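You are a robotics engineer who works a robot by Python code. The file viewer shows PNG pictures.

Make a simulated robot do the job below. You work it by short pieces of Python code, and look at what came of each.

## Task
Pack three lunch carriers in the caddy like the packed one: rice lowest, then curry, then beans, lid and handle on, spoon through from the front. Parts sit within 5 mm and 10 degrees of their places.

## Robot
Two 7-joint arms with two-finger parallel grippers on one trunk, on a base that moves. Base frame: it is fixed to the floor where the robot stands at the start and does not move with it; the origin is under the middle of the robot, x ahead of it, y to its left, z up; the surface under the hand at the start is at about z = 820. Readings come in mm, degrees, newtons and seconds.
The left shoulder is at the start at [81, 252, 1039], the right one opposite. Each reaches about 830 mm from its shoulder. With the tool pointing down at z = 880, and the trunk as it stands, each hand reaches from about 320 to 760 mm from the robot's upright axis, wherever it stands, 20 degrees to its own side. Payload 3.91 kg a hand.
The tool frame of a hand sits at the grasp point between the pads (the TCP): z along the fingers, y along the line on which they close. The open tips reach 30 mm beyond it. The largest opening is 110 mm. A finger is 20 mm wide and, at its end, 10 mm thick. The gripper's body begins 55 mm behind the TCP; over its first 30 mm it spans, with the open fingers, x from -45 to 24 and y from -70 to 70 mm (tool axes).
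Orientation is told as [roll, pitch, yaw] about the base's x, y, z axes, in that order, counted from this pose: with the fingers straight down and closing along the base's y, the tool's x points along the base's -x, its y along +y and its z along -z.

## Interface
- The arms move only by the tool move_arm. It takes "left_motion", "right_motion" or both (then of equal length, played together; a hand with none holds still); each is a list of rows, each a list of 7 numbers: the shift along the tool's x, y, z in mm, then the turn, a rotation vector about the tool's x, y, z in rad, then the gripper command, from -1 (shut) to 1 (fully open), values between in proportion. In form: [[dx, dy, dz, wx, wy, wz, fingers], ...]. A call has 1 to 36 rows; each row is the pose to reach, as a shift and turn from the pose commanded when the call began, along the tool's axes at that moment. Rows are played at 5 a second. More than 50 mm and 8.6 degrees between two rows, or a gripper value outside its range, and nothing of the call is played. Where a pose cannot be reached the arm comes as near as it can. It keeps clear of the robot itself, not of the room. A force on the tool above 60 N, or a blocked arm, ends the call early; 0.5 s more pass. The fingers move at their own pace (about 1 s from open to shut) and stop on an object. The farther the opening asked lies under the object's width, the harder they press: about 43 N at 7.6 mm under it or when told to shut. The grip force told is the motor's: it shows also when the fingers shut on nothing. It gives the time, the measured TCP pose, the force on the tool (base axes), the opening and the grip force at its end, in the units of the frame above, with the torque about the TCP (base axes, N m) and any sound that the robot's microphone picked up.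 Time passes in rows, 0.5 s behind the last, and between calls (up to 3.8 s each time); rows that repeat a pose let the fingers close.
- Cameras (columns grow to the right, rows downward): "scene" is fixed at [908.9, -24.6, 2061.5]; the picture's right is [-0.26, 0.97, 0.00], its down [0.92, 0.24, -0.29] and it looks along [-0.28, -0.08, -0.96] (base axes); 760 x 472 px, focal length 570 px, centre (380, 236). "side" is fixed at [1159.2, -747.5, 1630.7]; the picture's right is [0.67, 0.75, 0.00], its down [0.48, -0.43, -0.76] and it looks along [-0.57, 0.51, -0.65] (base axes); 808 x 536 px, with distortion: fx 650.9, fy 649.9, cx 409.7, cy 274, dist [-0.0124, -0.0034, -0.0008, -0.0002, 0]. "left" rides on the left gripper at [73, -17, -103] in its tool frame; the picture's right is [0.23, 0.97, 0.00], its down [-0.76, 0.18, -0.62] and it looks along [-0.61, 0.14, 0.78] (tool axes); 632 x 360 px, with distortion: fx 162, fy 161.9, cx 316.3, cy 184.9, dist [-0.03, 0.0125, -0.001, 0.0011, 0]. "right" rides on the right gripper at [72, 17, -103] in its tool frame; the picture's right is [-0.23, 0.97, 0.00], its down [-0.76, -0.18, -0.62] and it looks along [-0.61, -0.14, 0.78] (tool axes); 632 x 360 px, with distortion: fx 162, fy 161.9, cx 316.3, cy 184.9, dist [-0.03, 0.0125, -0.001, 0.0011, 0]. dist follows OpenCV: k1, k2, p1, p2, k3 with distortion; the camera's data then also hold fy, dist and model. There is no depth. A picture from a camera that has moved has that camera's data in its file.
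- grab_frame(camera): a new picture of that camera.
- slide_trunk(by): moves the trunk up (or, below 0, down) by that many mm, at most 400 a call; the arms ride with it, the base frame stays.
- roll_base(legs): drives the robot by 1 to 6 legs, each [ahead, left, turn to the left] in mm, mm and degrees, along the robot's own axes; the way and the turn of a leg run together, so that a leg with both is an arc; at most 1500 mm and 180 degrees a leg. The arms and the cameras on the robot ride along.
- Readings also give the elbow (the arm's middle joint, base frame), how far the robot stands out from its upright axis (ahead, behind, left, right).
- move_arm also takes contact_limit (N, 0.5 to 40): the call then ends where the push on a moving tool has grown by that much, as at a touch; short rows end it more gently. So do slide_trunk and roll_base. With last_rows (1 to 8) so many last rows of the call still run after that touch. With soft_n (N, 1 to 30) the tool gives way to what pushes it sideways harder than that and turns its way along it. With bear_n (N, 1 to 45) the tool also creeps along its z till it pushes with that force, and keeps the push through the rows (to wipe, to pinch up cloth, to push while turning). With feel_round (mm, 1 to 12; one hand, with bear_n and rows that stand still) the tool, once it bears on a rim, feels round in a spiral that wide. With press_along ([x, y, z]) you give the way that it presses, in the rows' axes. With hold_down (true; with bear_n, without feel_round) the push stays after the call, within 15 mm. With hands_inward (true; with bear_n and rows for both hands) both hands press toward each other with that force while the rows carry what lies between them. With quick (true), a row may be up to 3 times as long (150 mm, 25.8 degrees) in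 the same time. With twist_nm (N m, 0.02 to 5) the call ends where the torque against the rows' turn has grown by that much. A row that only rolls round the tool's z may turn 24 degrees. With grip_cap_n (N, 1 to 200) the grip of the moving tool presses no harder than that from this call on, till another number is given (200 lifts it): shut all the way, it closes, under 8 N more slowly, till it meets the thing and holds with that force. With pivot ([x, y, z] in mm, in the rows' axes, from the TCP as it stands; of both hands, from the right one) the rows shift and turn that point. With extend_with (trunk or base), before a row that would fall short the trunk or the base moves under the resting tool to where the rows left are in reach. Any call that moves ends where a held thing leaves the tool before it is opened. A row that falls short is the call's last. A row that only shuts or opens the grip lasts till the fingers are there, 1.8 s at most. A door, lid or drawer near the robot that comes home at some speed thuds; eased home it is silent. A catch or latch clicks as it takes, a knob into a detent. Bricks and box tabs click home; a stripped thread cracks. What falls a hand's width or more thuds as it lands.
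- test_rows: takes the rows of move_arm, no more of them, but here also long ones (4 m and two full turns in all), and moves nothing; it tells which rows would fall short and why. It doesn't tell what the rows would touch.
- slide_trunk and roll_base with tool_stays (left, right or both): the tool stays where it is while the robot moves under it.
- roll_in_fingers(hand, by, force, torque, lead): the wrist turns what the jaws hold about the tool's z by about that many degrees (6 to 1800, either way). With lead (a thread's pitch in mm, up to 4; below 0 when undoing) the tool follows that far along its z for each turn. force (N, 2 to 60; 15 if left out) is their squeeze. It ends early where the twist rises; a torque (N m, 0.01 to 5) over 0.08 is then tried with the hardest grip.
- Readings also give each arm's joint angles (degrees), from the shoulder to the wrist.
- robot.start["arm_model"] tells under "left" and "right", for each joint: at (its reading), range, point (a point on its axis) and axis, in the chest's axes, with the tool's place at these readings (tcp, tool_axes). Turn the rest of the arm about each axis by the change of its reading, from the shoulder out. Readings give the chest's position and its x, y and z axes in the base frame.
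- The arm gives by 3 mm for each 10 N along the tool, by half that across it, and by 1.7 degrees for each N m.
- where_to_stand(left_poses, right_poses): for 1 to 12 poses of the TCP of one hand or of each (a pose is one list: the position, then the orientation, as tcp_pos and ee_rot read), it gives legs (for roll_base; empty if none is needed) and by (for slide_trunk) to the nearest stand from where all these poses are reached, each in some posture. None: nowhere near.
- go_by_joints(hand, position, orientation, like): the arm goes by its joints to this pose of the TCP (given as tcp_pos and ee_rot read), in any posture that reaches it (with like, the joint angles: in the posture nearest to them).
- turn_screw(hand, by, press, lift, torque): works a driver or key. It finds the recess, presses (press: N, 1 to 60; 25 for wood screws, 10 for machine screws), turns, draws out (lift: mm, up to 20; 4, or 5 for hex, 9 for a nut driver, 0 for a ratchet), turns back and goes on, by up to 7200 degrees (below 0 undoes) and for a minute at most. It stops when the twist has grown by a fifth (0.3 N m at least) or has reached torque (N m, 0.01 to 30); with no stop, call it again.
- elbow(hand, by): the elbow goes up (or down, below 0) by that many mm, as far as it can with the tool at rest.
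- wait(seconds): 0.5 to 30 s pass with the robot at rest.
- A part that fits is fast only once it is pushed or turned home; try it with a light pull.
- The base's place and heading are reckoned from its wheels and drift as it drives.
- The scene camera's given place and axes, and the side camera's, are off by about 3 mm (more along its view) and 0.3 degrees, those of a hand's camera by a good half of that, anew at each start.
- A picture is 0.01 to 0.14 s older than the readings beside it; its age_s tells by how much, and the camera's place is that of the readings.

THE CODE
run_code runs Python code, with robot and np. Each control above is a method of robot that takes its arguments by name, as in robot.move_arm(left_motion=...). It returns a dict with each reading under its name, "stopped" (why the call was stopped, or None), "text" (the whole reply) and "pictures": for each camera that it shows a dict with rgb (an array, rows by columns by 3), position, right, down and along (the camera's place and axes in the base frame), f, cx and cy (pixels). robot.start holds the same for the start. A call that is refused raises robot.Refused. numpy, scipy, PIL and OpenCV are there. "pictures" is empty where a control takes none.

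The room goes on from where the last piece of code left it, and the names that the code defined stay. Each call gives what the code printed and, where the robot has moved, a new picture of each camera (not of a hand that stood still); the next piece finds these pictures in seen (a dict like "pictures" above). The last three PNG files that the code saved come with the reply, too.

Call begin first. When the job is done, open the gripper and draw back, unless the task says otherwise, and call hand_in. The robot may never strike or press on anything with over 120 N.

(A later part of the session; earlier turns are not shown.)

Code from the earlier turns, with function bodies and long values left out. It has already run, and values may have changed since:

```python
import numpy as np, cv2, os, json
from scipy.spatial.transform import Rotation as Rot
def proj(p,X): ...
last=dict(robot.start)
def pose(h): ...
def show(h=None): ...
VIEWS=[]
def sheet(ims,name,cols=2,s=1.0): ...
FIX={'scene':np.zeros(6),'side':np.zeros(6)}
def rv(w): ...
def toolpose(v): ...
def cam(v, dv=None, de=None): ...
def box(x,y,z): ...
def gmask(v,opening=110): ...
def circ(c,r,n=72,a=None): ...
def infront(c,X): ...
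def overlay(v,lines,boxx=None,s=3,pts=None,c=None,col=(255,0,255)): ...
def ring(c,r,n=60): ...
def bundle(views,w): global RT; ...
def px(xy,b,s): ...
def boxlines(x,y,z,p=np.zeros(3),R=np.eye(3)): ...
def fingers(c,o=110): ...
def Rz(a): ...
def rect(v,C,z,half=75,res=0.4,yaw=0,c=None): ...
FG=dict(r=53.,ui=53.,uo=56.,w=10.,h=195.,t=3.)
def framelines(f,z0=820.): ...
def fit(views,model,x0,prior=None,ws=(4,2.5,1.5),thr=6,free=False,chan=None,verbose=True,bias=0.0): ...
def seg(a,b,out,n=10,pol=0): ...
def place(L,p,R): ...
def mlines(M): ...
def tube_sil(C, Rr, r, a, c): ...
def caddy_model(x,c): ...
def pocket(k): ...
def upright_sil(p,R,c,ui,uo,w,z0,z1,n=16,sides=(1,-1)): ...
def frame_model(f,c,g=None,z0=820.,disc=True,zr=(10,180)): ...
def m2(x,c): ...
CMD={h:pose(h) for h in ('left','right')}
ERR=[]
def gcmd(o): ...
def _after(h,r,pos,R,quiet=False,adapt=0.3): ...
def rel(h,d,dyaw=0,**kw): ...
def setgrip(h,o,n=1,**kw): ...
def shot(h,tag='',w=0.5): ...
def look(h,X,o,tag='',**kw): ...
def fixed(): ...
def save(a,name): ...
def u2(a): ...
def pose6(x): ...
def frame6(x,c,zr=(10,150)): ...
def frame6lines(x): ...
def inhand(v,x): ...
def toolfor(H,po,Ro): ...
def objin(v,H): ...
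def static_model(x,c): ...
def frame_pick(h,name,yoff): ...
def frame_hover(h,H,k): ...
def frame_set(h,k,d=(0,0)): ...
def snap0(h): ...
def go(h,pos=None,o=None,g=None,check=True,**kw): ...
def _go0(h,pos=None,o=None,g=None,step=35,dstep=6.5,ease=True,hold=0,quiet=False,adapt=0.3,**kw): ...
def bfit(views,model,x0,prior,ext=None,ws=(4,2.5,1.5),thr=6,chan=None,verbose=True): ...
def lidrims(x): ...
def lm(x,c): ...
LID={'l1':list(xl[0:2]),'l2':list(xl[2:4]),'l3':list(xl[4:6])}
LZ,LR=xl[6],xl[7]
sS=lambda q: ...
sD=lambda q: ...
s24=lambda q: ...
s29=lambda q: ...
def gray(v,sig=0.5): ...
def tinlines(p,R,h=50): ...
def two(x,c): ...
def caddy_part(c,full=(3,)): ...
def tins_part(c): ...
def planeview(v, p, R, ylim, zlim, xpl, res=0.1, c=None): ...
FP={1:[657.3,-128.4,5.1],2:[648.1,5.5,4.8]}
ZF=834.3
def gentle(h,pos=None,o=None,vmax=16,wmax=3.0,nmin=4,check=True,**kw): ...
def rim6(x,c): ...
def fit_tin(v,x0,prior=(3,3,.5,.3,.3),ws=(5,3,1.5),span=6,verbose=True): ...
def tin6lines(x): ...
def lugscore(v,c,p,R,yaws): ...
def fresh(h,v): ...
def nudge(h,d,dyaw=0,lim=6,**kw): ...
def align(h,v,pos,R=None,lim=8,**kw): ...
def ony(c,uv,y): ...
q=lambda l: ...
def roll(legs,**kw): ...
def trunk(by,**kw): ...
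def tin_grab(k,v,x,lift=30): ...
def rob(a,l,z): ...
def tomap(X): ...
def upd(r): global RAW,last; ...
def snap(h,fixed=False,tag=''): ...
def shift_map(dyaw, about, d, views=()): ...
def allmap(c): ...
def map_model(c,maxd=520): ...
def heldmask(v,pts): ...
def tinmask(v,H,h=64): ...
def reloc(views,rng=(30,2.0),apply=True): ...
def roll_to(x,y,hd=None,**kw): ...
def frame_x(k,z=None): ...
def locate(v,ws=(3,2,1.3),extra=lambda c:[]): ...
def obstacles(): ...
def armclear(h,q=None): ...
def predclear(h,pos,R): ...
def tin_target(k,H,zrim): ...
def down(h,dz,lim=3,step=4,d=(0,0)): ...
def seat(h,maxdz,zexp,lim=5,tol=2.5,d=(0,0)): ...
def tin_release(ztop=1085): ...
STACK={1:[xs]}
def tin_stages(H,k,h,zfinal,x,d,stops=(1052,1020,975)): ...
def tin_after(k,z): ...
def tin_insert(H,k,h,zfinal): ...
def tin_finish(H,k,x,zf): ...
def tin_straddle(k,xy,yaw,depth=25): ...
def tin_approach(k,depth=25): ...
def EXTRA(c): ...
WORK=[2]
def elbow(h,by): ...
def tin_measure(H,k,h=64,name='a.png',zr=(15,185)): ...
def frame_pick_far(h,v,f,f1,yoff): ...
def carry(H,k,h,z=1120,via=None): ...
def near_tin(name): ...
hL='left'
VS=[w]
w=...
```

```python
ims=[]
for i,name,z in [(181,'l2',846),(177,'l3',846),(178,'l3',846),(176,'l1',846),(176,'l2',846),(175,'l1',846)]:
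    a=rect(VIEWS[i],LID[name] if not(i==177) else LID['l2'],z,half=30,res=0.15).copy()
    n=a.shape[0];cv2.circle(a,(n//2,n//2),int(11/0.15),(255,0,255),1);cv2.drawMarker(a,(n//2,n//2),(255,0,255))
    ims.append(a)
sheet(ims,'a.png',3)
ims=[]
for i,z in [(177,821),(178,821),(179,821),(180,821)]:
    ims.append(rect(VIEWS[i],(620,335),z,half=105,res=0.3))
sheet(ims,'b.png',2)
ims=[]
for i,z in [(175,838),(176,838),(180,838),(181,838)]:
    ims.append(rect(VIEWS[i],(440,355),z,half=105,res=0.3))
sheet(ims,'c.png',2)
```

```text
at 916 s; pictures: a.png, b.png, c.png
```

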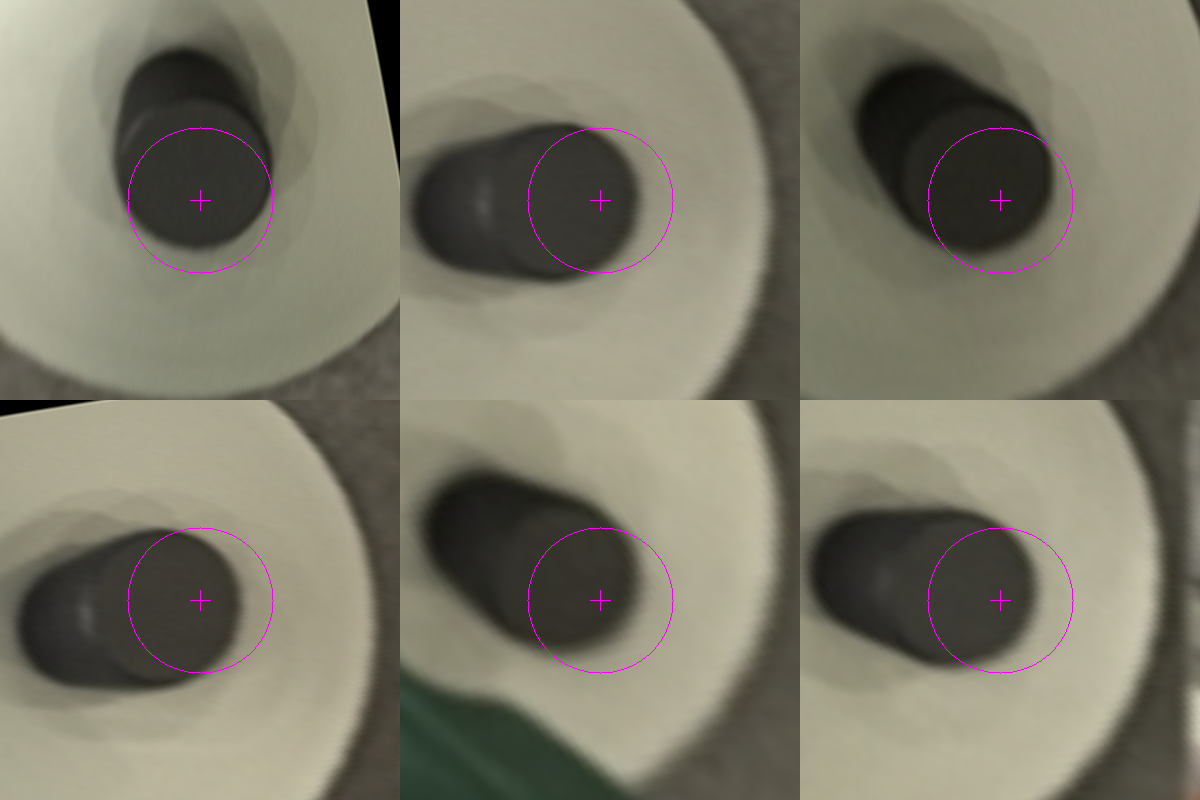

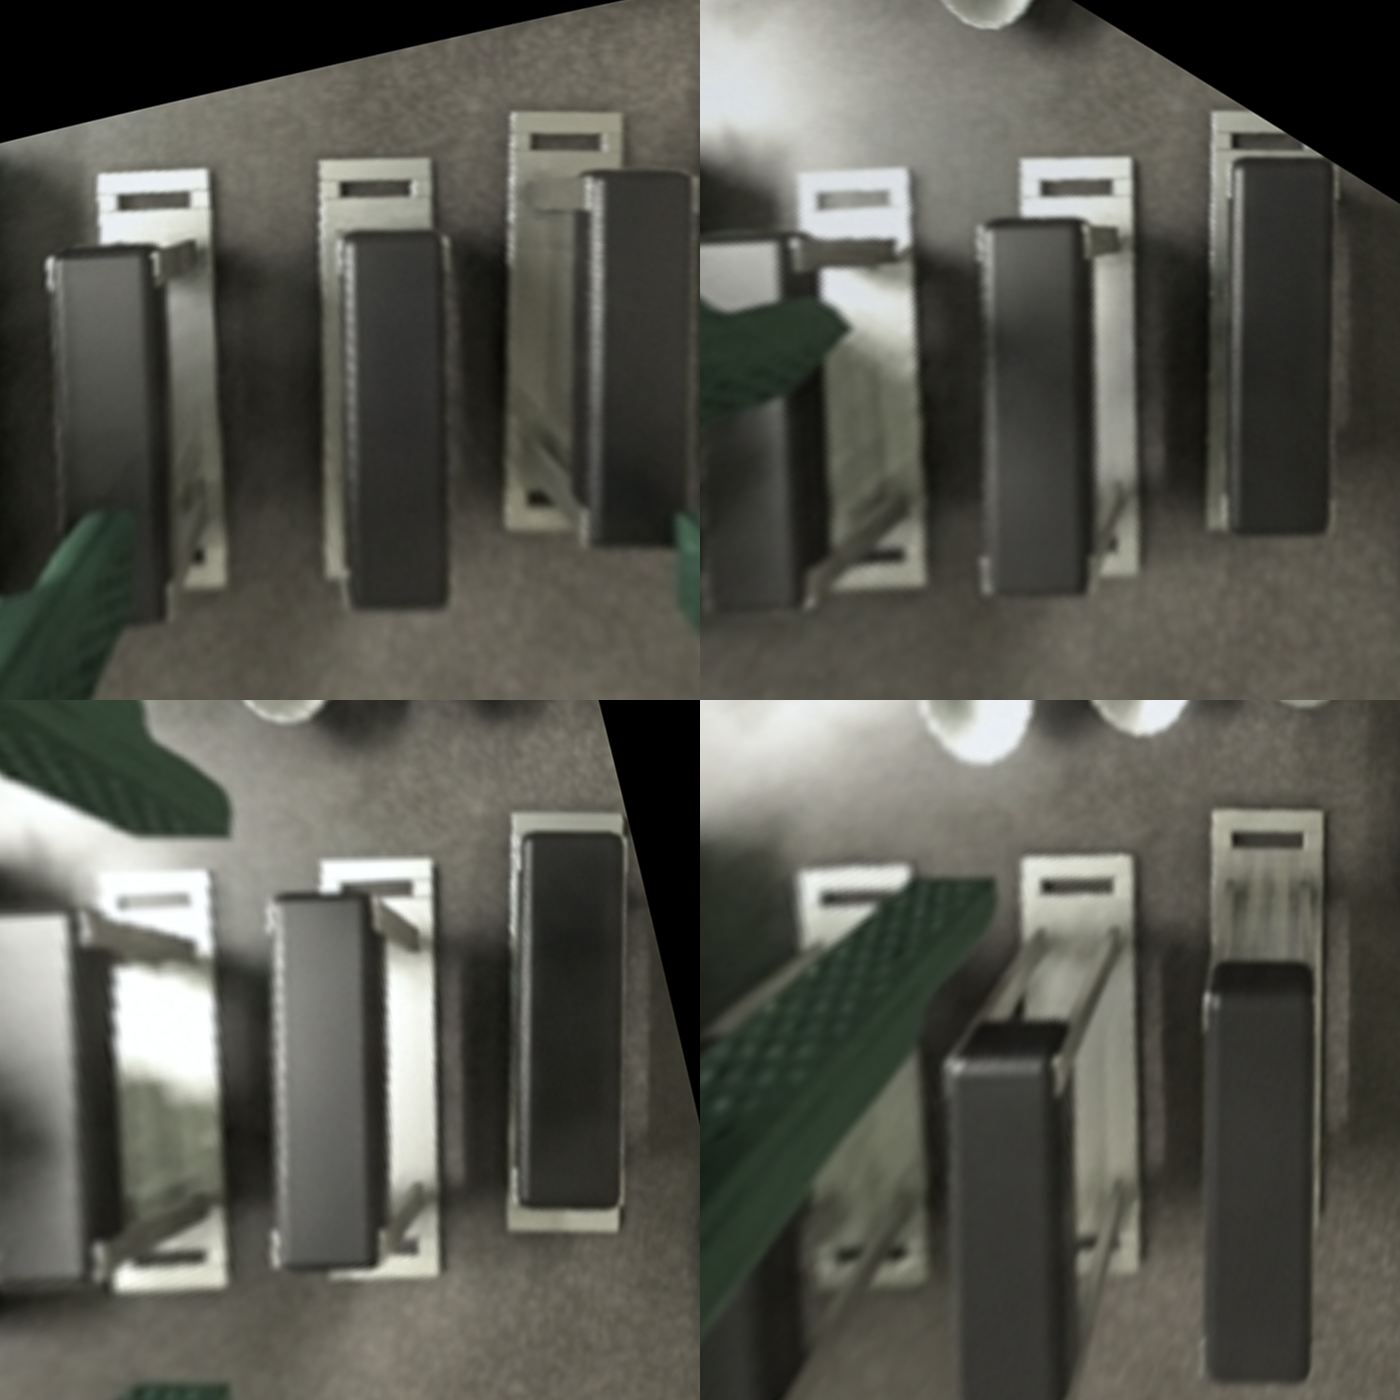

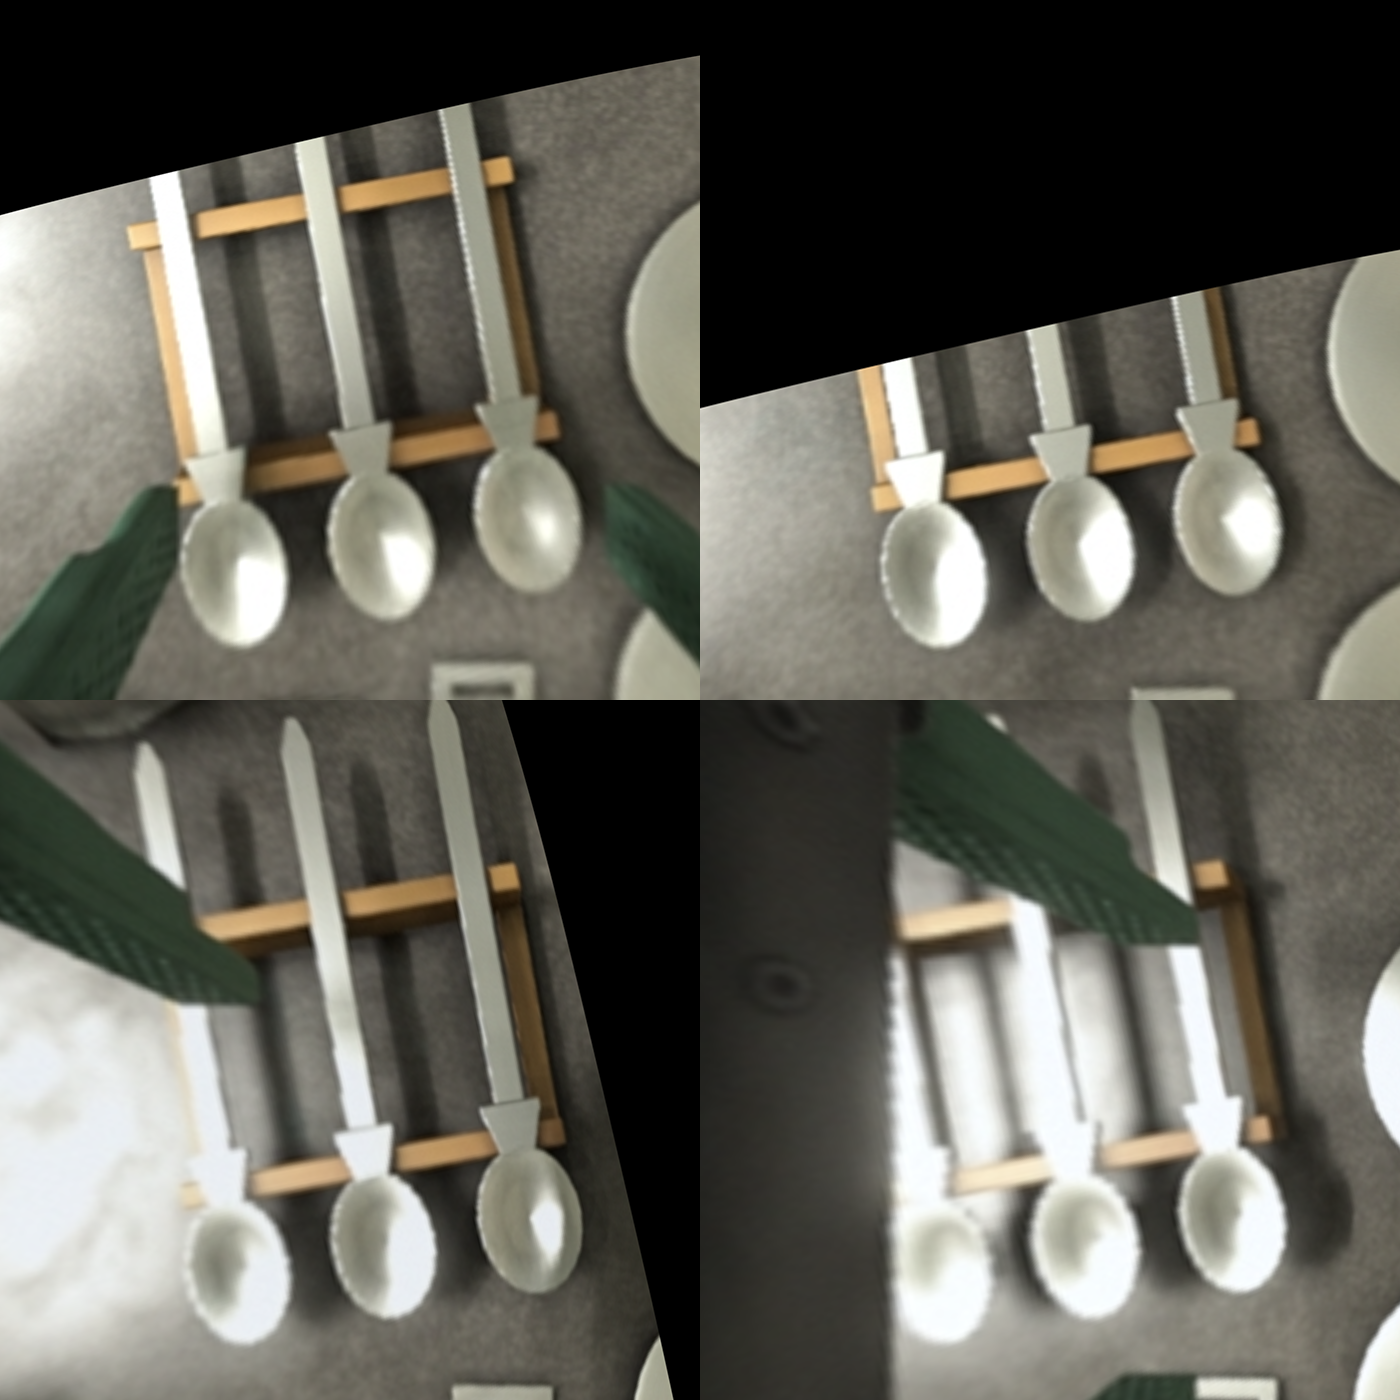

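```python
LG=dict(zk=18.,rk=11.5,zb=1.,rb=11.5)
def knob_lines(p,R,c,g=None):
    g=g or LG;cl=R.T@(c['position']-p);a0=np.arctan2(-cl[1],-cl[0]);a=a0+np.radians(np.linspace(-75,75,14))
    L=[(circ([0,0,g['zk']],g['rk'],a=a),circ([0,0,g['zk']],g['rk']+1,a=a),1)]
    if np.hypot(*cl[:2])>45: L.append((circ([0,0,g['zb']],g['rb'],a=a+np.pi),circ([0,0,g['zb']],g['rb']+1,a=a+np.pi),1))
    return place(L,p,R)
def lm(x,c):
    g=dict(zk=x[8],rk=x[9],zb=x[10],rb=x[9]);L=[]
    for i in range(3):
        p=np.array([x[2*i],x[2*i+1],x[6]])
        if np.linalg.norm(c['position']-p)<290:
            L+=[(circ(p,x[7],48),circ(p,x[7]+1,48),-1)]+knob_lines(p,np.eye(3),c,g)
    return L
VS=[VIEWS[i] for i in range(175,182)]
xl=fit(VS,lm,[*LID['l1'],*LID['l2'],*LID['l3'],LZ,LR,18,11.5,1],prior=[2]*6+[2,1,4,2,3],ws=(4,2.5,1.5))
sheet([overlay(VIEWS[i],mlines(lm(xl,cam(VIEWS[i]))),b,3) for i,b in [(181,(220,0,520,140)),(176,(380,0,600,200)),(178,(380,0,600,200))]],'a.png',3)
# handles
HG=dict(L=62.7,W=16.8,t=3.,su=53.5,sw=10.9,st=2.7,gl=40.,gw=11.,gz=45.,gt=14.)
def rectl(x0,x1,y0,y1,z,pol,n=(14,6),ins=0.12):
    dx=(x1-x0)*ins;dy=(y1-y0)*ins
    return [seg([x0+dx,y0,z],[x1-dx,y0,z],[0,-1,0],n[0],pol),seg([x0+dx,y1,z],[x1-dx,y1,z],[0,1,0],n[0],pol),seg([x0,y0+dy,z],[x0,y1-dy,z],[-1,0,0],n[1],pol),seg([x1,y0+dy,z],[x1,y1-dy,z],[1,0,0],n[1],pol)]
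HP={'h1':[515+378*.3,230+163*.3,2.2],'h2':[515+368*.3,230+380*.3,1.],'h3':[515+320*.3,230+566*.3,-0.7]}
print(HP)
ims=[]
for i in (177,178,179,180):
    ims.append(rect(VIEWS[i],(620,335),866,half=105,res=0.35))
sheet(ims,'b.png',2)
```

```text
fit [437.84 497.56 558.95 494.16 684.25 493.93 823.1   50.85  17.58  11.5    2.27] sd [0.08 0.11 0.07 0.1  0.12 0.08 0.11 0.05 0.25 0.18 0.3 ] n 598 q 0.09
{'h1': [628.4, 278.9, 2.2], 'h2': [625.4, 344.0, 1.0], 'h3': [611.0, 399.79999999999995, -0.7]}
at 916 s; pictures: b.png
```

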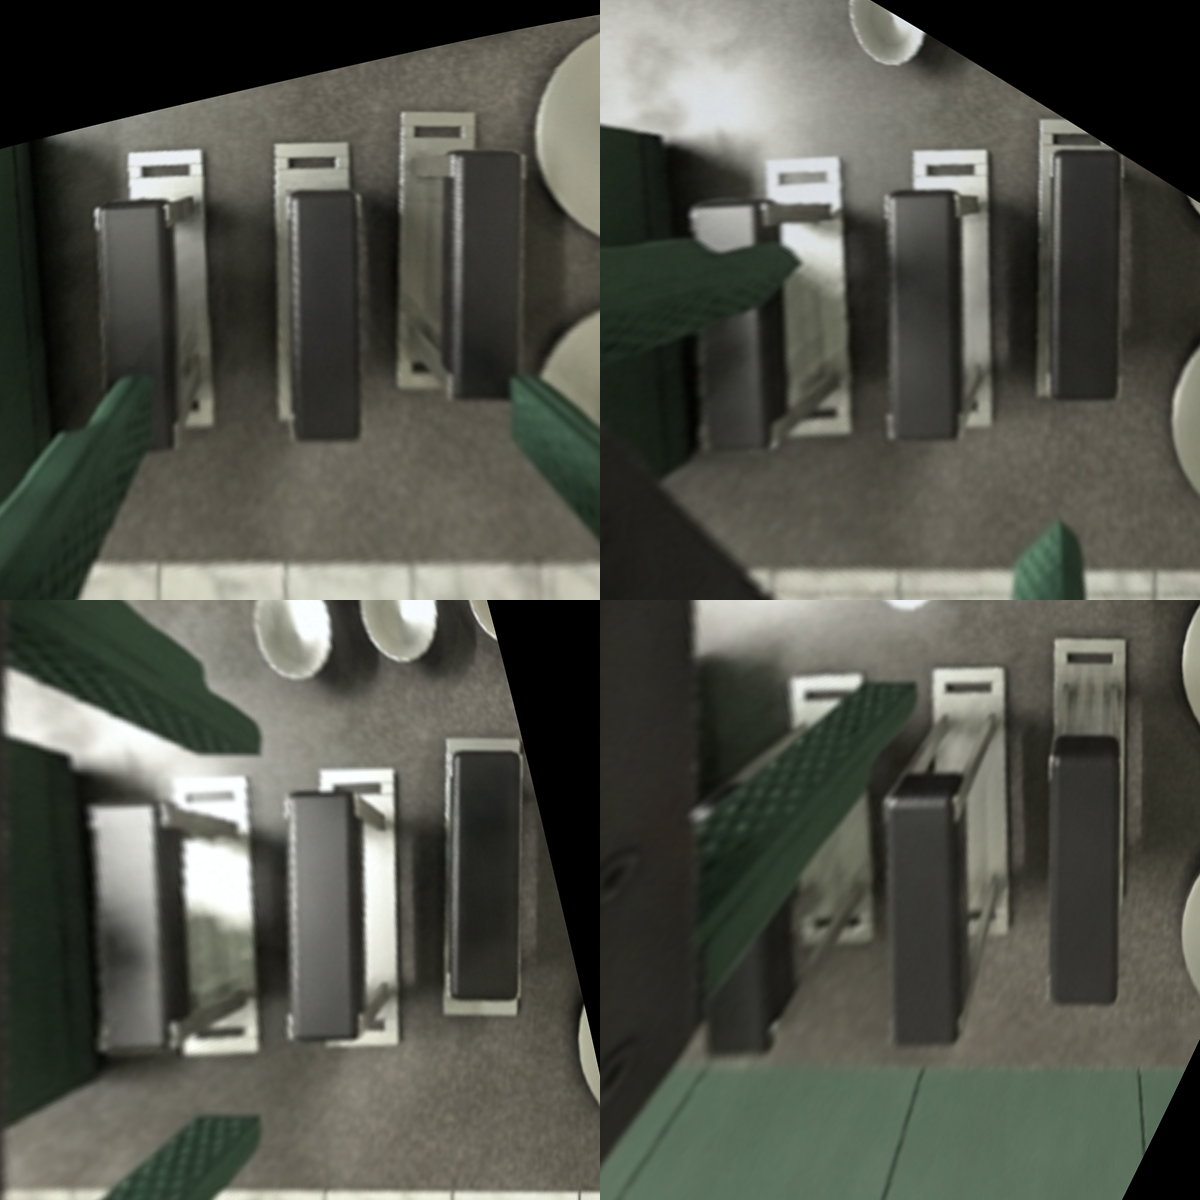

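```python
LG=dict(zk=17.6,rk=11.5,zb=2.2,rb=11.5)
def hitbox(c0,X,lo,hi):
    # does the segment camera->X pass through the box?
    d=X-c0;d=np.where(np.abs(d)<1e-9,1e-9,d);t0=(np.array(lo)-c0)/d;t1=(np.array(hi)-c0)/d
    a=np.minimum(t0,t1).max(1);b=np.maximum(t0,t1).min(1);return (a<b)&(a<0.995)&(b>0)
HG=dict(L=62.7,W=16.8,t=3.,su=53.5,sw=10.9,st=2.7,gl=43.,gw=11.,gz=45.,gt=14.)
def handle_parts(g,cl,slots=True,bar=True):
    L=rectl(-g['L'],g['L'],-g['W'],g['W'],0,-1,n=(24,10),ins=0.06)
    if slots:
        for s in (1,-1): L+=rectl(s*g['su']-g['st'],s*g['su']+g['st'],-g['sw'],g['sw'],0,1,n=(3,8),ins=0.18)
    return L
def handle_model(x,c,g=None,g0=None,x0=None,slots=True,others=()):
    g=g or HG;g0=g0 or HG;p,R=pose6(x);p0,R0_=pose6(x if x0 is None else x0);cl=R0_.T@(c['position']-p0);out=[]
    for (X,Xo,pol),(Y,_,_) in zip(handle_parts(g,cl,slots),handle_parts(g0,cl,slots)):
        k=~hitbox(cl,Y,[-g0['gl']-2,-15.5,0.3],[g0['gl']+2,15.5,g0['gz']+1.5])
        for o in others:
            po,Ro=pose6(o);k&=~hitbox(Ro.T@(c['position']-po),(p0+Y@R0_.T-po)@Ro,[-g0['gl']-2,-15.5,0.3],[g0['gl']+2,15.5,g0['gz']+1.5])
        if k.sum()>=3: out.append((X[k],Xo[k],pol))
        else: out.append((X[:3]+[0,0,-5000],Xo[:3]+[0,0,-5000],pol))
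    return place(out,p,R)
def handlelines(x,g=None):
    g=g or HG;p,R=pose6(x)
    L=boxlines([-g['L'],g['L']],[-g['W'],g['W']],[0,0],p,R)+boxlines([-g['gl'],g['gl']],[-g['gw'],g['gw']],[g['gz']-g['gt'],g['gz']],p,R)
    for s in (1,-1): L+=boxlines([s*g['su']-g['st'],s*g['su']+g['st']],[-g['sw'],g['sw']],[0,0],p,R)
    return L
names=['h1','h2','h3'];HX0={n:[HP[n][0],HP[n][1],821,0,0,HP[n][2]] for n in names}
def hm(x,c):
    g=dict(HG);g.update(L=x[10],W=x[11],su=x[12],sw=x[13],st=x[14]);L=[]
    for i,n in enumerate(names):
        L+=handle_model([x[3*i],x[3*i+1],x[9],0,0,x[3*i+2]],c,g,HG,HX0[n],others=[HX0[m] for m in names if m!=n])
    return L
VH=[VIEWS[i] for i in (176,177,178,179,180,181)]
xh_=fit(VH,hm,[*HP['h1'],*HP['h2'],*HP['h3'],821,62.7,16.8,53.5,10.9,2.7],prior=[3,3,3]*3+[2,2,2,2,2,1],ws=(3,2,1.5,1.2))
HG.update(L=xh_[10],W=xh_[11],su=xh_[12],sw=xh_[13],st=xh_[14])
for i,n in enumerate(names): HX0[n]=[xh_[3*i],xh_[3*i+1],xh_[9],0,0,xh_[3*i+2]]
al=sum([handlelines(HX0[n]) for n in names],[])
sheet([overlay(VIEWS[177],al,(215,15,435,185),3.5),overlay(VIEWS[178],al,(205,0,395,200),3.5),overlay(VIEWS[179],al,(220,0,410,205),3.5),overlay(VIEWS[180],al,(355,55,545,215),3.5)],'a.png',2)
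```

```text
fit [629.13 278.16   2.63 625.56 343.62   0.99 611.55 399.54  -0.63 820.04  63.01  16.81  53.98  10.82   2.53] sd [0.1  0.11 0.14 0.1  0.08 0.11 0.09 0.08 0.11 0.13 0.08 0.06 0.1  0.09 0.06] n 796 q 0.09
at 916 s; pictures: a.png
```

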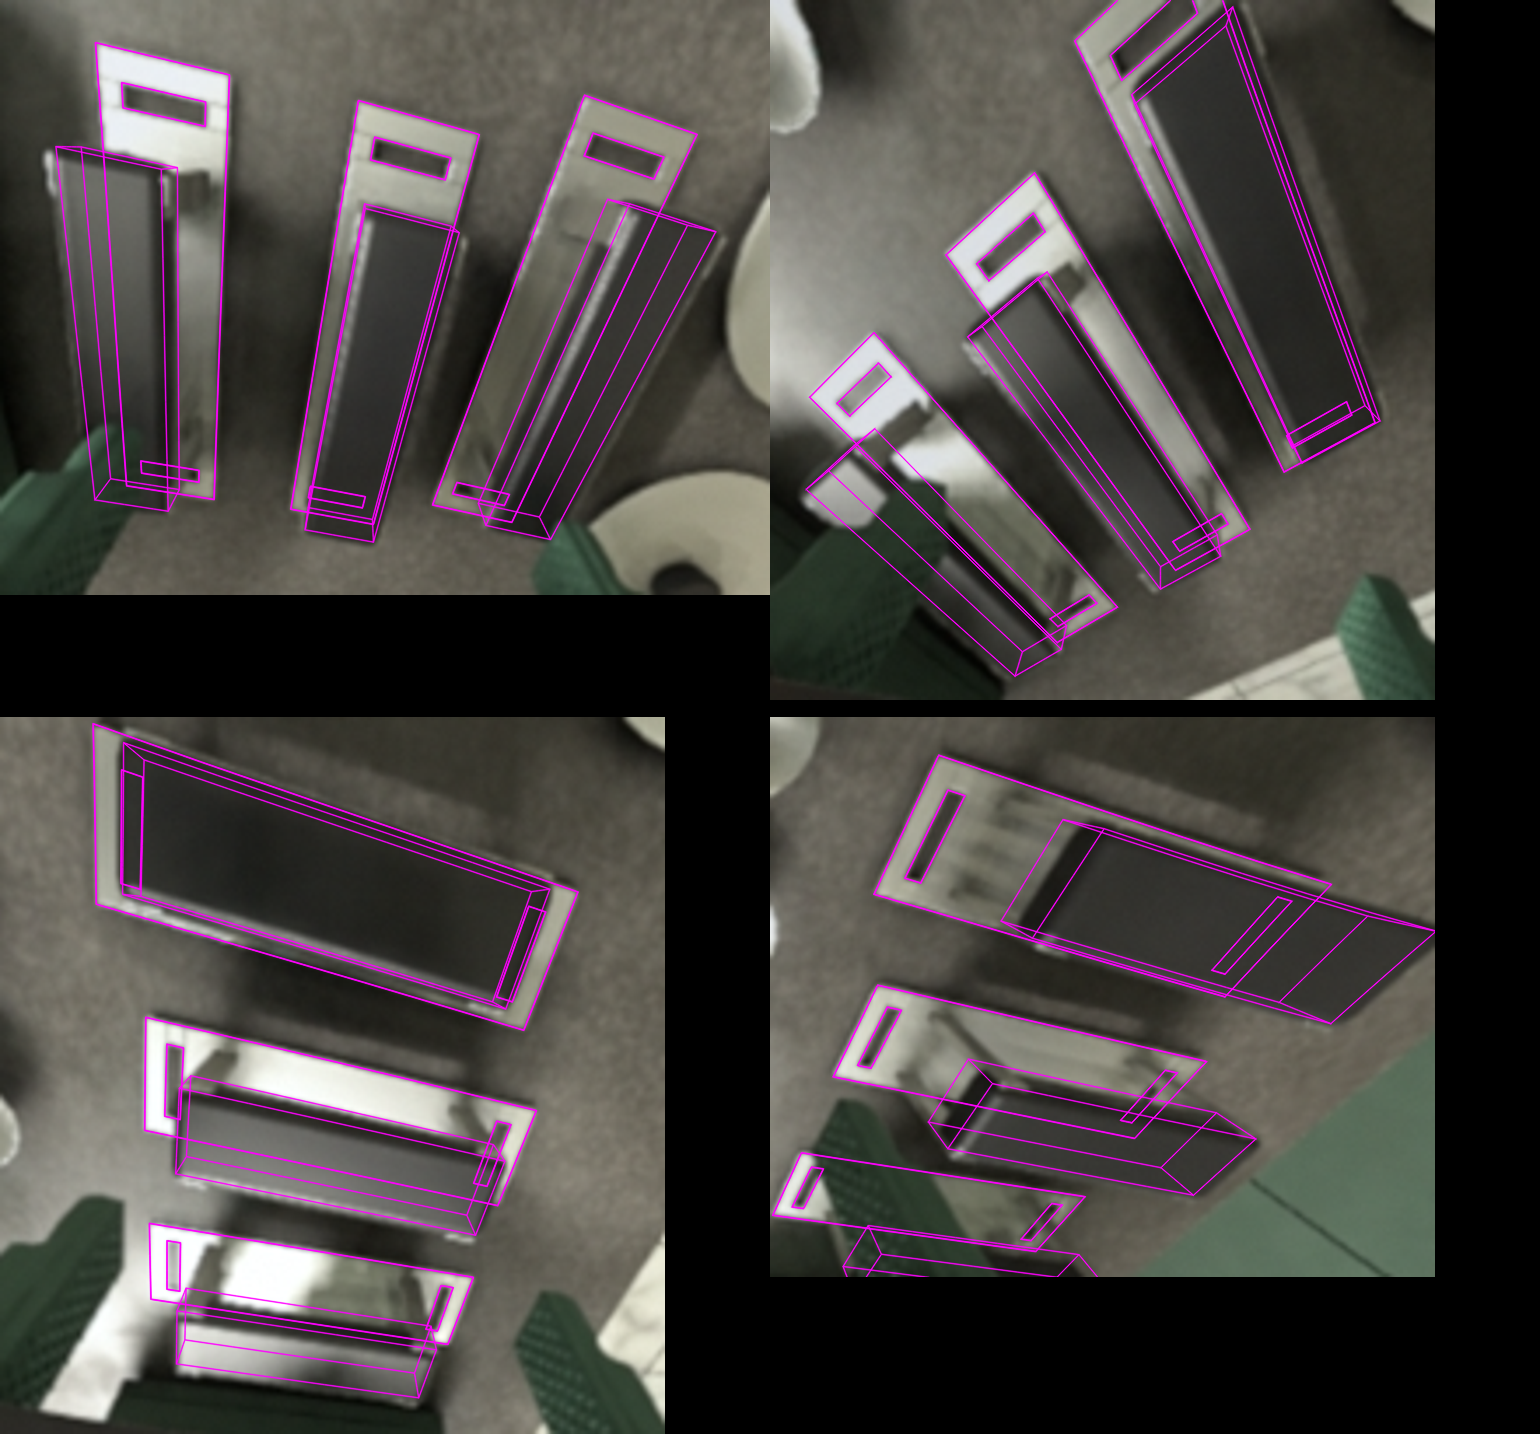

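```python
HG.update(gt=10.)
S0=np.array([280,259,995.]);c_=[]
for i,w in enumerate(VIEWS):
    if w['cam'] in FIX: continue
    try: c=cam(w)
    except Exception: continue
    if not infront(c,S0[None])[0]: continue
    uv=proj(c,S0[None])[0];d=np.linalg.norm(c['position']-S0)
    if 20<uv[0]<612 and 15<uv[1]<235 and d<300 and gmask(w)[int(uv[1]),int(uv[0])]==0: c_.append((round(d),i,w['cam'],uv.round(),c['position'].round()))
c_.sort(key=lambda t:t[0])
for t in c_[:12]: print(t)
ims=[]
for t in c_[:6]:
    w=VIEWS[t[1]];u=t[3].astype(int);b=(max(u[0]-110,0),max(u[1]-80,0),max(u[0]-110,0)+220,max(u[1]-80,0)+160)
    ims.append(overlay(w,[],b,3))
sheet(ims,'a.png',2)
```

```text
Traceback (most recent call last):
  File "code108", line 16, in <module>
    sheet(ims,'a.png',2)
    ~~~~~^^^^^^^^^^^^^^^
  File "code8", line 18, in sheet
    h=max(i.shape[0] for i in ims);w=max(i.shape[1] for i in ims);rows=(len(ims)+cols-1)//cols
ValueError: max() iterable argument is empty
at 916 s; pictures: none, as the robot has not moved
```

```python
go(hL,[470,399,1000],[0,0,-90],step=25)
go(hL,[560,380,1120],[0,0,-20],step=25)
r=roll_to(110,-80,0)
print(last['robot x, y, heading'],r['stopped']);show('left');show('right')
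vl=shot('left');vr=shot('right')
reloc([vl,vr],rng=(15,2))
print(last['robot x, y, heading'])
for P,o in [([*LID['l1'],857],0),([*LID['l2'],857],0),([*LID['l3'],857],0),([657,-128,1022],5),([657,-128,1130],5),([657,-128,1022],-85),([637,139,1022],5),([637,139,1022],-85),([629,278,875],0)]:
    print(np.round(P),o,predclear('left',P,[0,0,o]))
```

```text
base [102.36 -80.44  -0.4 ] stopped None out [579.0, 280.0, 537.0, 637.0]
[102.36 -80.44  -0.4 ] None
left pos [ 628.43  189.49 1122.2 ] rot [ -0.1   0.  -30.6] F [-0.5 -0.6 -0.6] T [0.04, 0.0, -0.01] open 109.5 gf 0.0 q [124, 46, -88, 90, 100, -101, 16]
right pos [ 513.68 -558.93 1130.  ] rot [  0.3   0.  161.8] F [ 0.2 -0.4 -0.1] T [0.0, 0.0, -0.02] open 110.0 gf 0.0 q [123, 78, -81, 102, -83, 110, 43]
view 182 [ 628.51  190.   1121.  ] [ -0.08   0.11 -30.61] [ 124   46  -88   90  100 -101   16] F [0.07 0.15 0.09] open 109.5
view 183 [ 513.96 -559.54 1129.61] [  0.3   -0.02 161.72] [123  78 -81 102 -83 110  43] F [ 0.58  0.1  -0.35] open 110.0
coarse [0. 0. 0.] 1315 median -62
map seen at [-1.58  2.89 -0.18]
ODO 1.19 [-8.59 -0.13  0.  ] base [104.06 -83.62  -0.21]
[104.06 -83.62  -0.21]
[438. 498. 857.] 0 (109, np.float64(0.0), [106, 94, -109, 100, 86, -65, 7])
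[559. 494. 857.] 0 (82, np.float64(0.0), [101, 73, -102, 76, 92, -68, 3])
[684. 494. 857.] 0 (50, np.float64(0.1), [97, 40, -92, 20, 97, -76, -21])
[ 657 -128 1022] 5 (105, np.float64(0.0), [115, -2, -93, 59, 95, -90, 66])
[ 657 -128 1130] 5 (142, np.float64(0.0), [126, -4, -89, 53, 102, -98, 63])
[ 657 -128 1022] -85 (103, np.float64(0.0), [115, -2, -91, 59, 94, -91, -24])
[ 637  139 1022] 5 (95, np.float64(0.0), [116, 41, -93, 92, 94, -90, 57])
[ 637  139 1022] -85 (94, np.float64(0.0), [115, 41, -91, 92, 93, -91, -33])
[629 278 875] 0 (68, np.float64(0.0), [102, 54, -98, 87, 85, -75, 34])
at 925 s; pictures: scene, right, left, side
```

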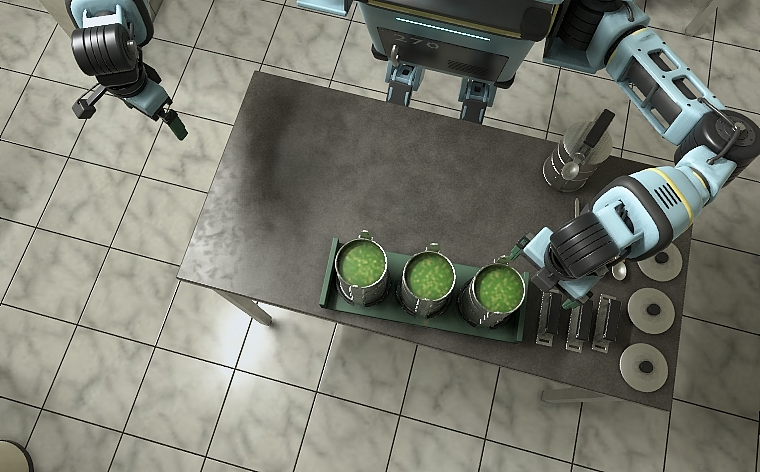

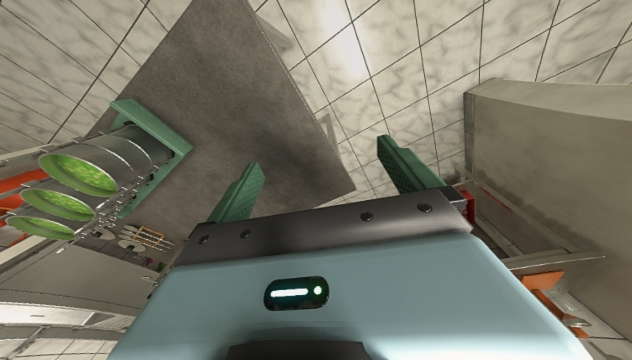

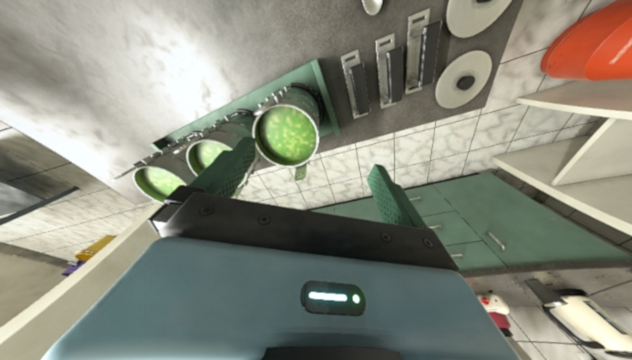

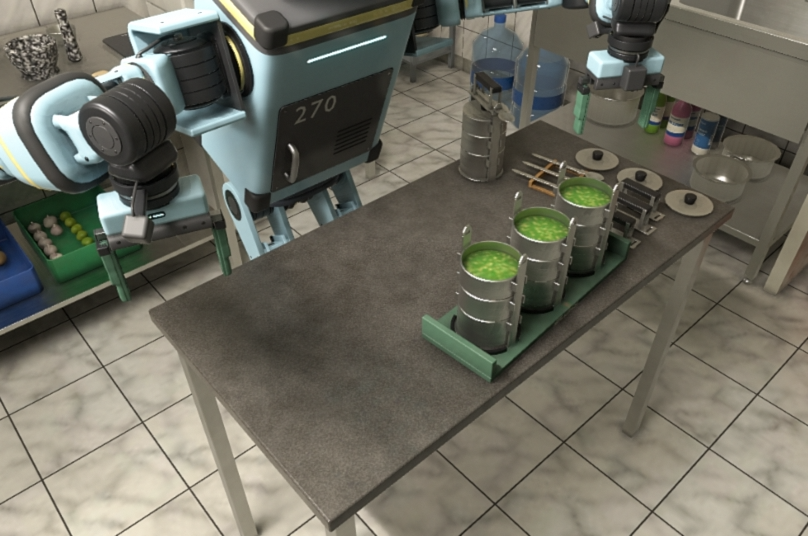

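```python
YL=-85.
def top_model(x,c,rim=True,zr=(156,184)):
    # x: frame x,y,yaw, tin x,y,z
    p=np.array([x[0],x[1],ZF]);L=upright_sil(p,Rz(x[2]),c,FG['ui'],FG['uo'],FG['w'],*zr,n=12)
    if rim:
        for a0 in (0,180):
            a=np.radians(x[2]+a0+np.linspace(20,160,36));L.append((circ(x[3:6],50.3,a=a),circ(x[3:6],51.3,a=a),-1))
    return L
def top_lines(x): return frame6lines([x[0],x[1],ZF,0,0,x[2]])[1:]+[ring(x[3:6],50.3)]
def top0(k): return [*FP[k],*STACK[k][-1][:2],986.]
TOP={}
def look_top(k,z=1075):
    WORK[:]=[k]
    w=look(hL,[FP[k][0],FP[k][1],z],[0,0,YL],step=20);locate(w)
    x=fit([w],top_model,top0(k),prior=[1.5,1.5,1,1.5,1.5,.7],ws=(3,2,1.3),thr=8);TOP[k]=x
    print('was',np.round(top0(k),2));return w,x
go(hL,[640,0,1120],[0,0,YL],g=1.0,step=25)
go(hL,[FP[1][0],FP[1][1],1120],[0,0,YL],step=25)
w1,x1=look_top(1)
save(overlay(w1,top_lines(x1),(210,40,430,230),4),'a.png')
def lid_model(x,c,knob=True):
    p,R=pose6([*x[:5],0]);L=place([(circ([0,0,0],LR,72),circ([0,0,0],LR+1,72),-1)],p,R)
    return L+(knob_lines(p,R,c) if knob else [])
def lid_lines(x):
    p,R=pose6([*x[:5],0]);return [p+L@R.T for L in (ring([0,0,0],LR),ring([0,0,LG['zk']],LG['rk']))]
def lid_approach(name,yaw=YL):
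    C=np.array(LID[name]);p0=CMD[hL][0]
    if p0[2]<1115: go(hL,[p0[0],p0[1],1120],CMD[hL][1],step=20)
    print('pred',predclear(hL,[*C,858],[0,0,yaw]))
    go(hL,[*C,1120],[0,0,yaw],g=gcmd(60),step=30)
    go(hL,[*C,940],[0,0,yaw],step=22)
    v=look(hL,[*C,885],[0,0,yaw],step=12)
    x=fit([v],lid_model,[*C,LZ,0,0],prior=[4,4,.5,.2,.2],ws=(5,3,1.5));assert fit.n>40 and np.linalg.norm(x[:2]-C)<5,'lid not where expected'
    align(hL,v,[*x[:2],868],[0,0,yaw],step=8)
    v=shot(hL);x=fit([v],lid_model,x,prior=[3,3,.5,.2,.2],ws=(3,2,1.5))
    d=x[:2]-cam(v)['tool'][0][:2];assert np.linalg.norm(d)<3.5
    ok=down(hL,cam(v)['tool'][0][2]-(x[2]+35.5),lim=3,step=2,d=d*0.8)
    v=shot(hL);x=fit([v],lid_model,x,prior=[3,3,.5,.2,.2],ws=(3,2,1.5));print('tool - lid',cam(v)['tool'][0]-x[:3],'clear',round(armclear(hL)))
    save(overlay(v,lid_lines(x),(200,50,440,230),3),'b.png')
    return v,x
vt,xt=lid_approach('l1')
```

```text
view 184 [ 656.09 -126.7  1075.3 ] [  0.2   -0.11 -84.76] [118  -2 -88  58  95 -95 -24] F [-0.36 -0.23  0.  ] open 109.5
located dv [-0.24  0.23  0.47  0.02  0.1  -0.02] n 35 q 0.31
fit [ 657.84 -128.13    5.34  657.07 -129.22  986.14] sd [0.49 0.39 0.86 0.21 0.17 0.53] n 93 q 0.11
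was [ 657.6  -128.2     5.3   656.41 -129.87  986.  ]
pred (111, np.float64(0.0), [102, 93, -106, 99, 86, -65, -78])
!! left stopped: None at [442.58 499.21 937.2 ] err [ 4.69  1.64 -2.8 ] ang 0.5
Traceback (most recent call last):
  File "code110", line 41, in <module>
    vt,xt=lid_approach('l1')
          ~~~~~~~~~~~~^^^^^^
  File "code110", line 31, in lid_approach
    go(hL,[*C,940],[0,0,yaw],step=22)
    ~~^^^^^^^^^^^^^^^^^^^^^^^^^^^^^^^
  File "code29", line 12, in go
    if not r['ok'] and not any(k in kw for k in ('contact_limit','bear_n','soft_n','twist_nm')): raise RuntimeError('move fell short '+str(r.get('stopped')))
                                                                                                 ^^^^^^^^^^^^^^^^^^^^^^^^^^^^^^^^^^^^^^^^^^^^^^^^^^^^^^^^^^^^
RuntimeError: move fell short None
at 941 s; pictures: scene, left, side, a.png
```

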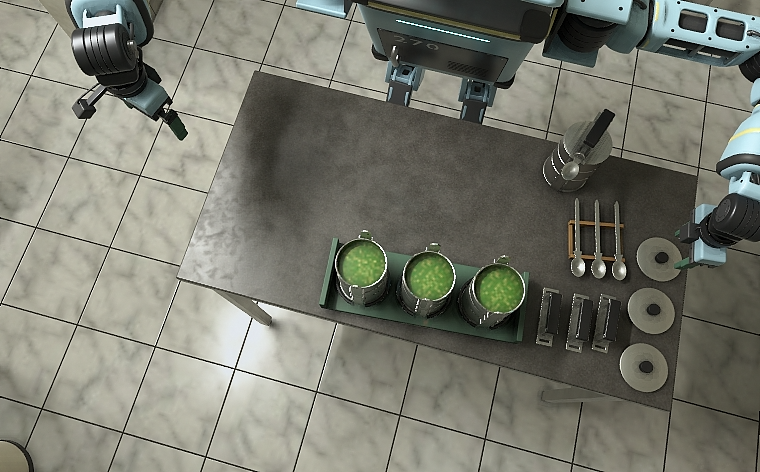

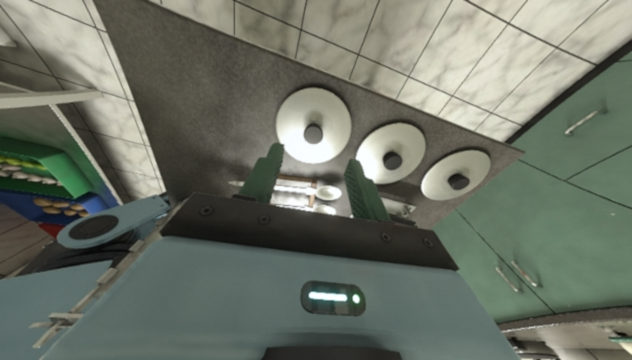

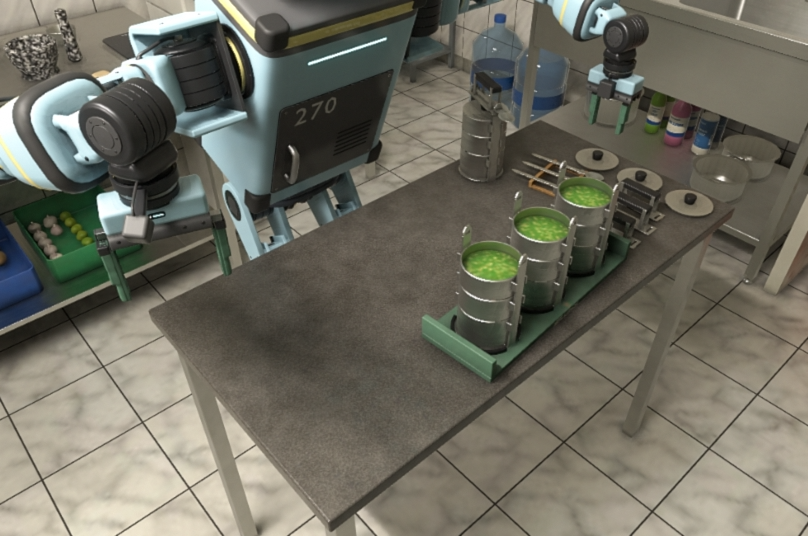

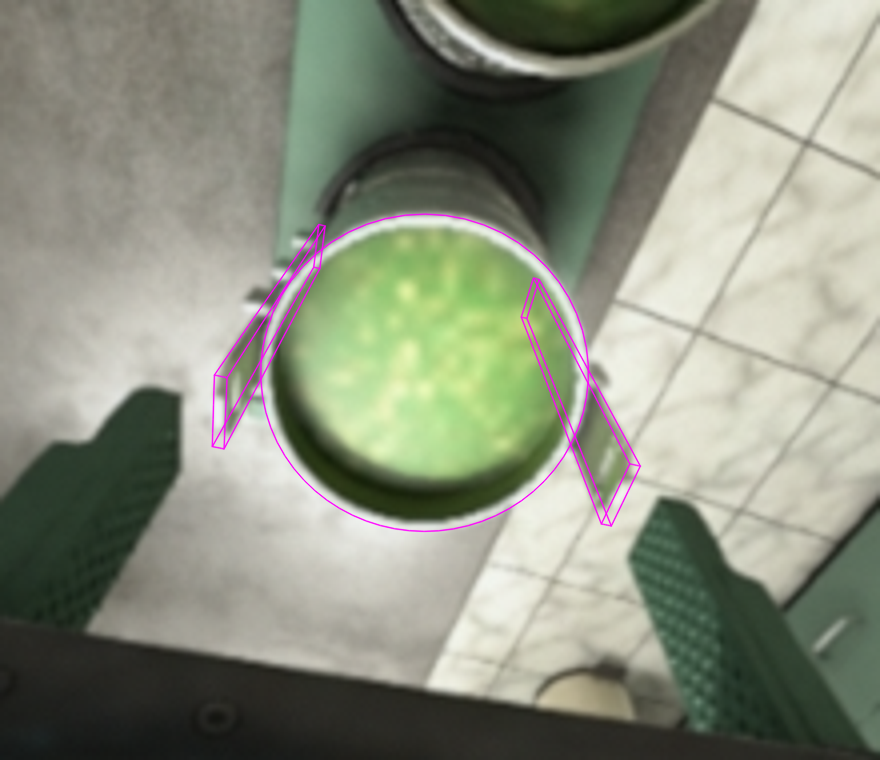

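```python
def _after(h,r,pos,R,quiet=False,adapt=0.3):
    p,Rn=pose(h);e=p-pos;a=Rot.from_matrix(Rn@R.T).as_rotvec()
    ERR.append((h,e,np.degrees(a)))
    if r.get('stopped') or np.linalg.norm(e)>(8 if adapt>0 else 5) or np.degrees(np.linalg.norm(a))>1.5:
        CMD[h]=(p,Rn)
        if not quiet: print('!!',h,'stopped:',r.get('stopped'),'at',p,'err',e,'ang %.1f'%np.degrees(np.linalg.norm(a)))
        return False
    CMD[h]=(pos+adapt*e,rv(adapt*a)@R);return True
def lid_near(name,yaw=YL):
    C=np.array(LID[name]);p0=CMD[hL][0]
    if p0[2]<1115: go(hL,[p0[0],p0[1],1120],CMD[hL][1],step=20)
    print('pred',predclear(hL,[*C,858],[0,0,yaw]))
    go(hL,[*C,1120],[0,0,yaw],g=gcmd(60),step=30)
    go(hL,[*C,940],[0,0,yaw],step=22)
def lid_approach(name,yaw=YL):
    C=np.array(LID[name])
    v=look(hL,[*C,885],[0,0,yaw],step=12)
    x=fit([v],lid_model,[*C,LZ,0,0],prior=[4,4,.5,.2,.2],ws=(5,3,1.5));assert fit.n>40 and np.linalg.norm(x[:2]-C)<5,'lid not where expected'
    align(hL,v,[*x[:2],874],[0,0,yaw],step=8)
    v=shot(hL);x=fit([v],lid_model,x,prior=[3,3,.5,.2,.2],ws=(3,2,1.5))
    d=x[:2]-cam(v)['tool'][0][:2];assert np.linalg.norm(d)<3.5
    ok=down(hL,cam(v)['tool'][0][2]-(x[2]+35.5),lim=3,step=2,d=d*0.8)
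    v=shot(hL);x=fit([v],lid_model,x,prior=[3,3,.5,.2,.2],ws=(3,2,1.5));print('tool - lid',cam(v)['tool'][0]-x[:3],'clear',round(armclear(hL)))
    save(overlay(v,lid_lines(x),(200,50,440,230),3),'b.png')
    return v,x
vt,xt=lid_approach('l1')
```

```text
view 185 [434.43 495.24 887.79] [ -0.08  -0.09 -84.93] [ 99  97 -97 103  87 -70 -78] F [-0.27  0.19 -0.34] open 59.7
fit [438.48 496.4  823.06  -0.04   0.04] sd [0.15 0.14 0.31 0.19 0.19] n 82 q 0.11
align by [  4.06   1.17 -13.79] [ 0.1  -0.07 -0.07]
view 186 [439.34 497.48 873.52] [ -0.12   0.41 -84.88] [ 97  95 -98 101  86 -68 -78] F [-0.09  0.06 -0.03] open 59.7
fit [438.5  496.47 822.96  -0.08   0.06] sd [0.14 0.14 0.32 0.19 0.19] n 75 q 0.13
down 15.058951130837386 ok [440.51 497.66 857.9 ] F [-0.4  0.8 -1.4] T [0.01, -0.01, 0.0]
view 187 [440.09 497.21 858.09] [ -0.1    0.4  -84.87] [ 96  94 -99 100  86 -66 -77] F [-0.2   0.26 -0.12] open 59.7
fit [439.21 496.79 823.25  -0.07   0.1 ] sd [0.14 0.13 0.29 0.19 0.19] n 73 q 0.14
tool - lid [ 0.88  0.43 34.84] clear 105
at 948 s; pictures: scene, left, side, b.png
```

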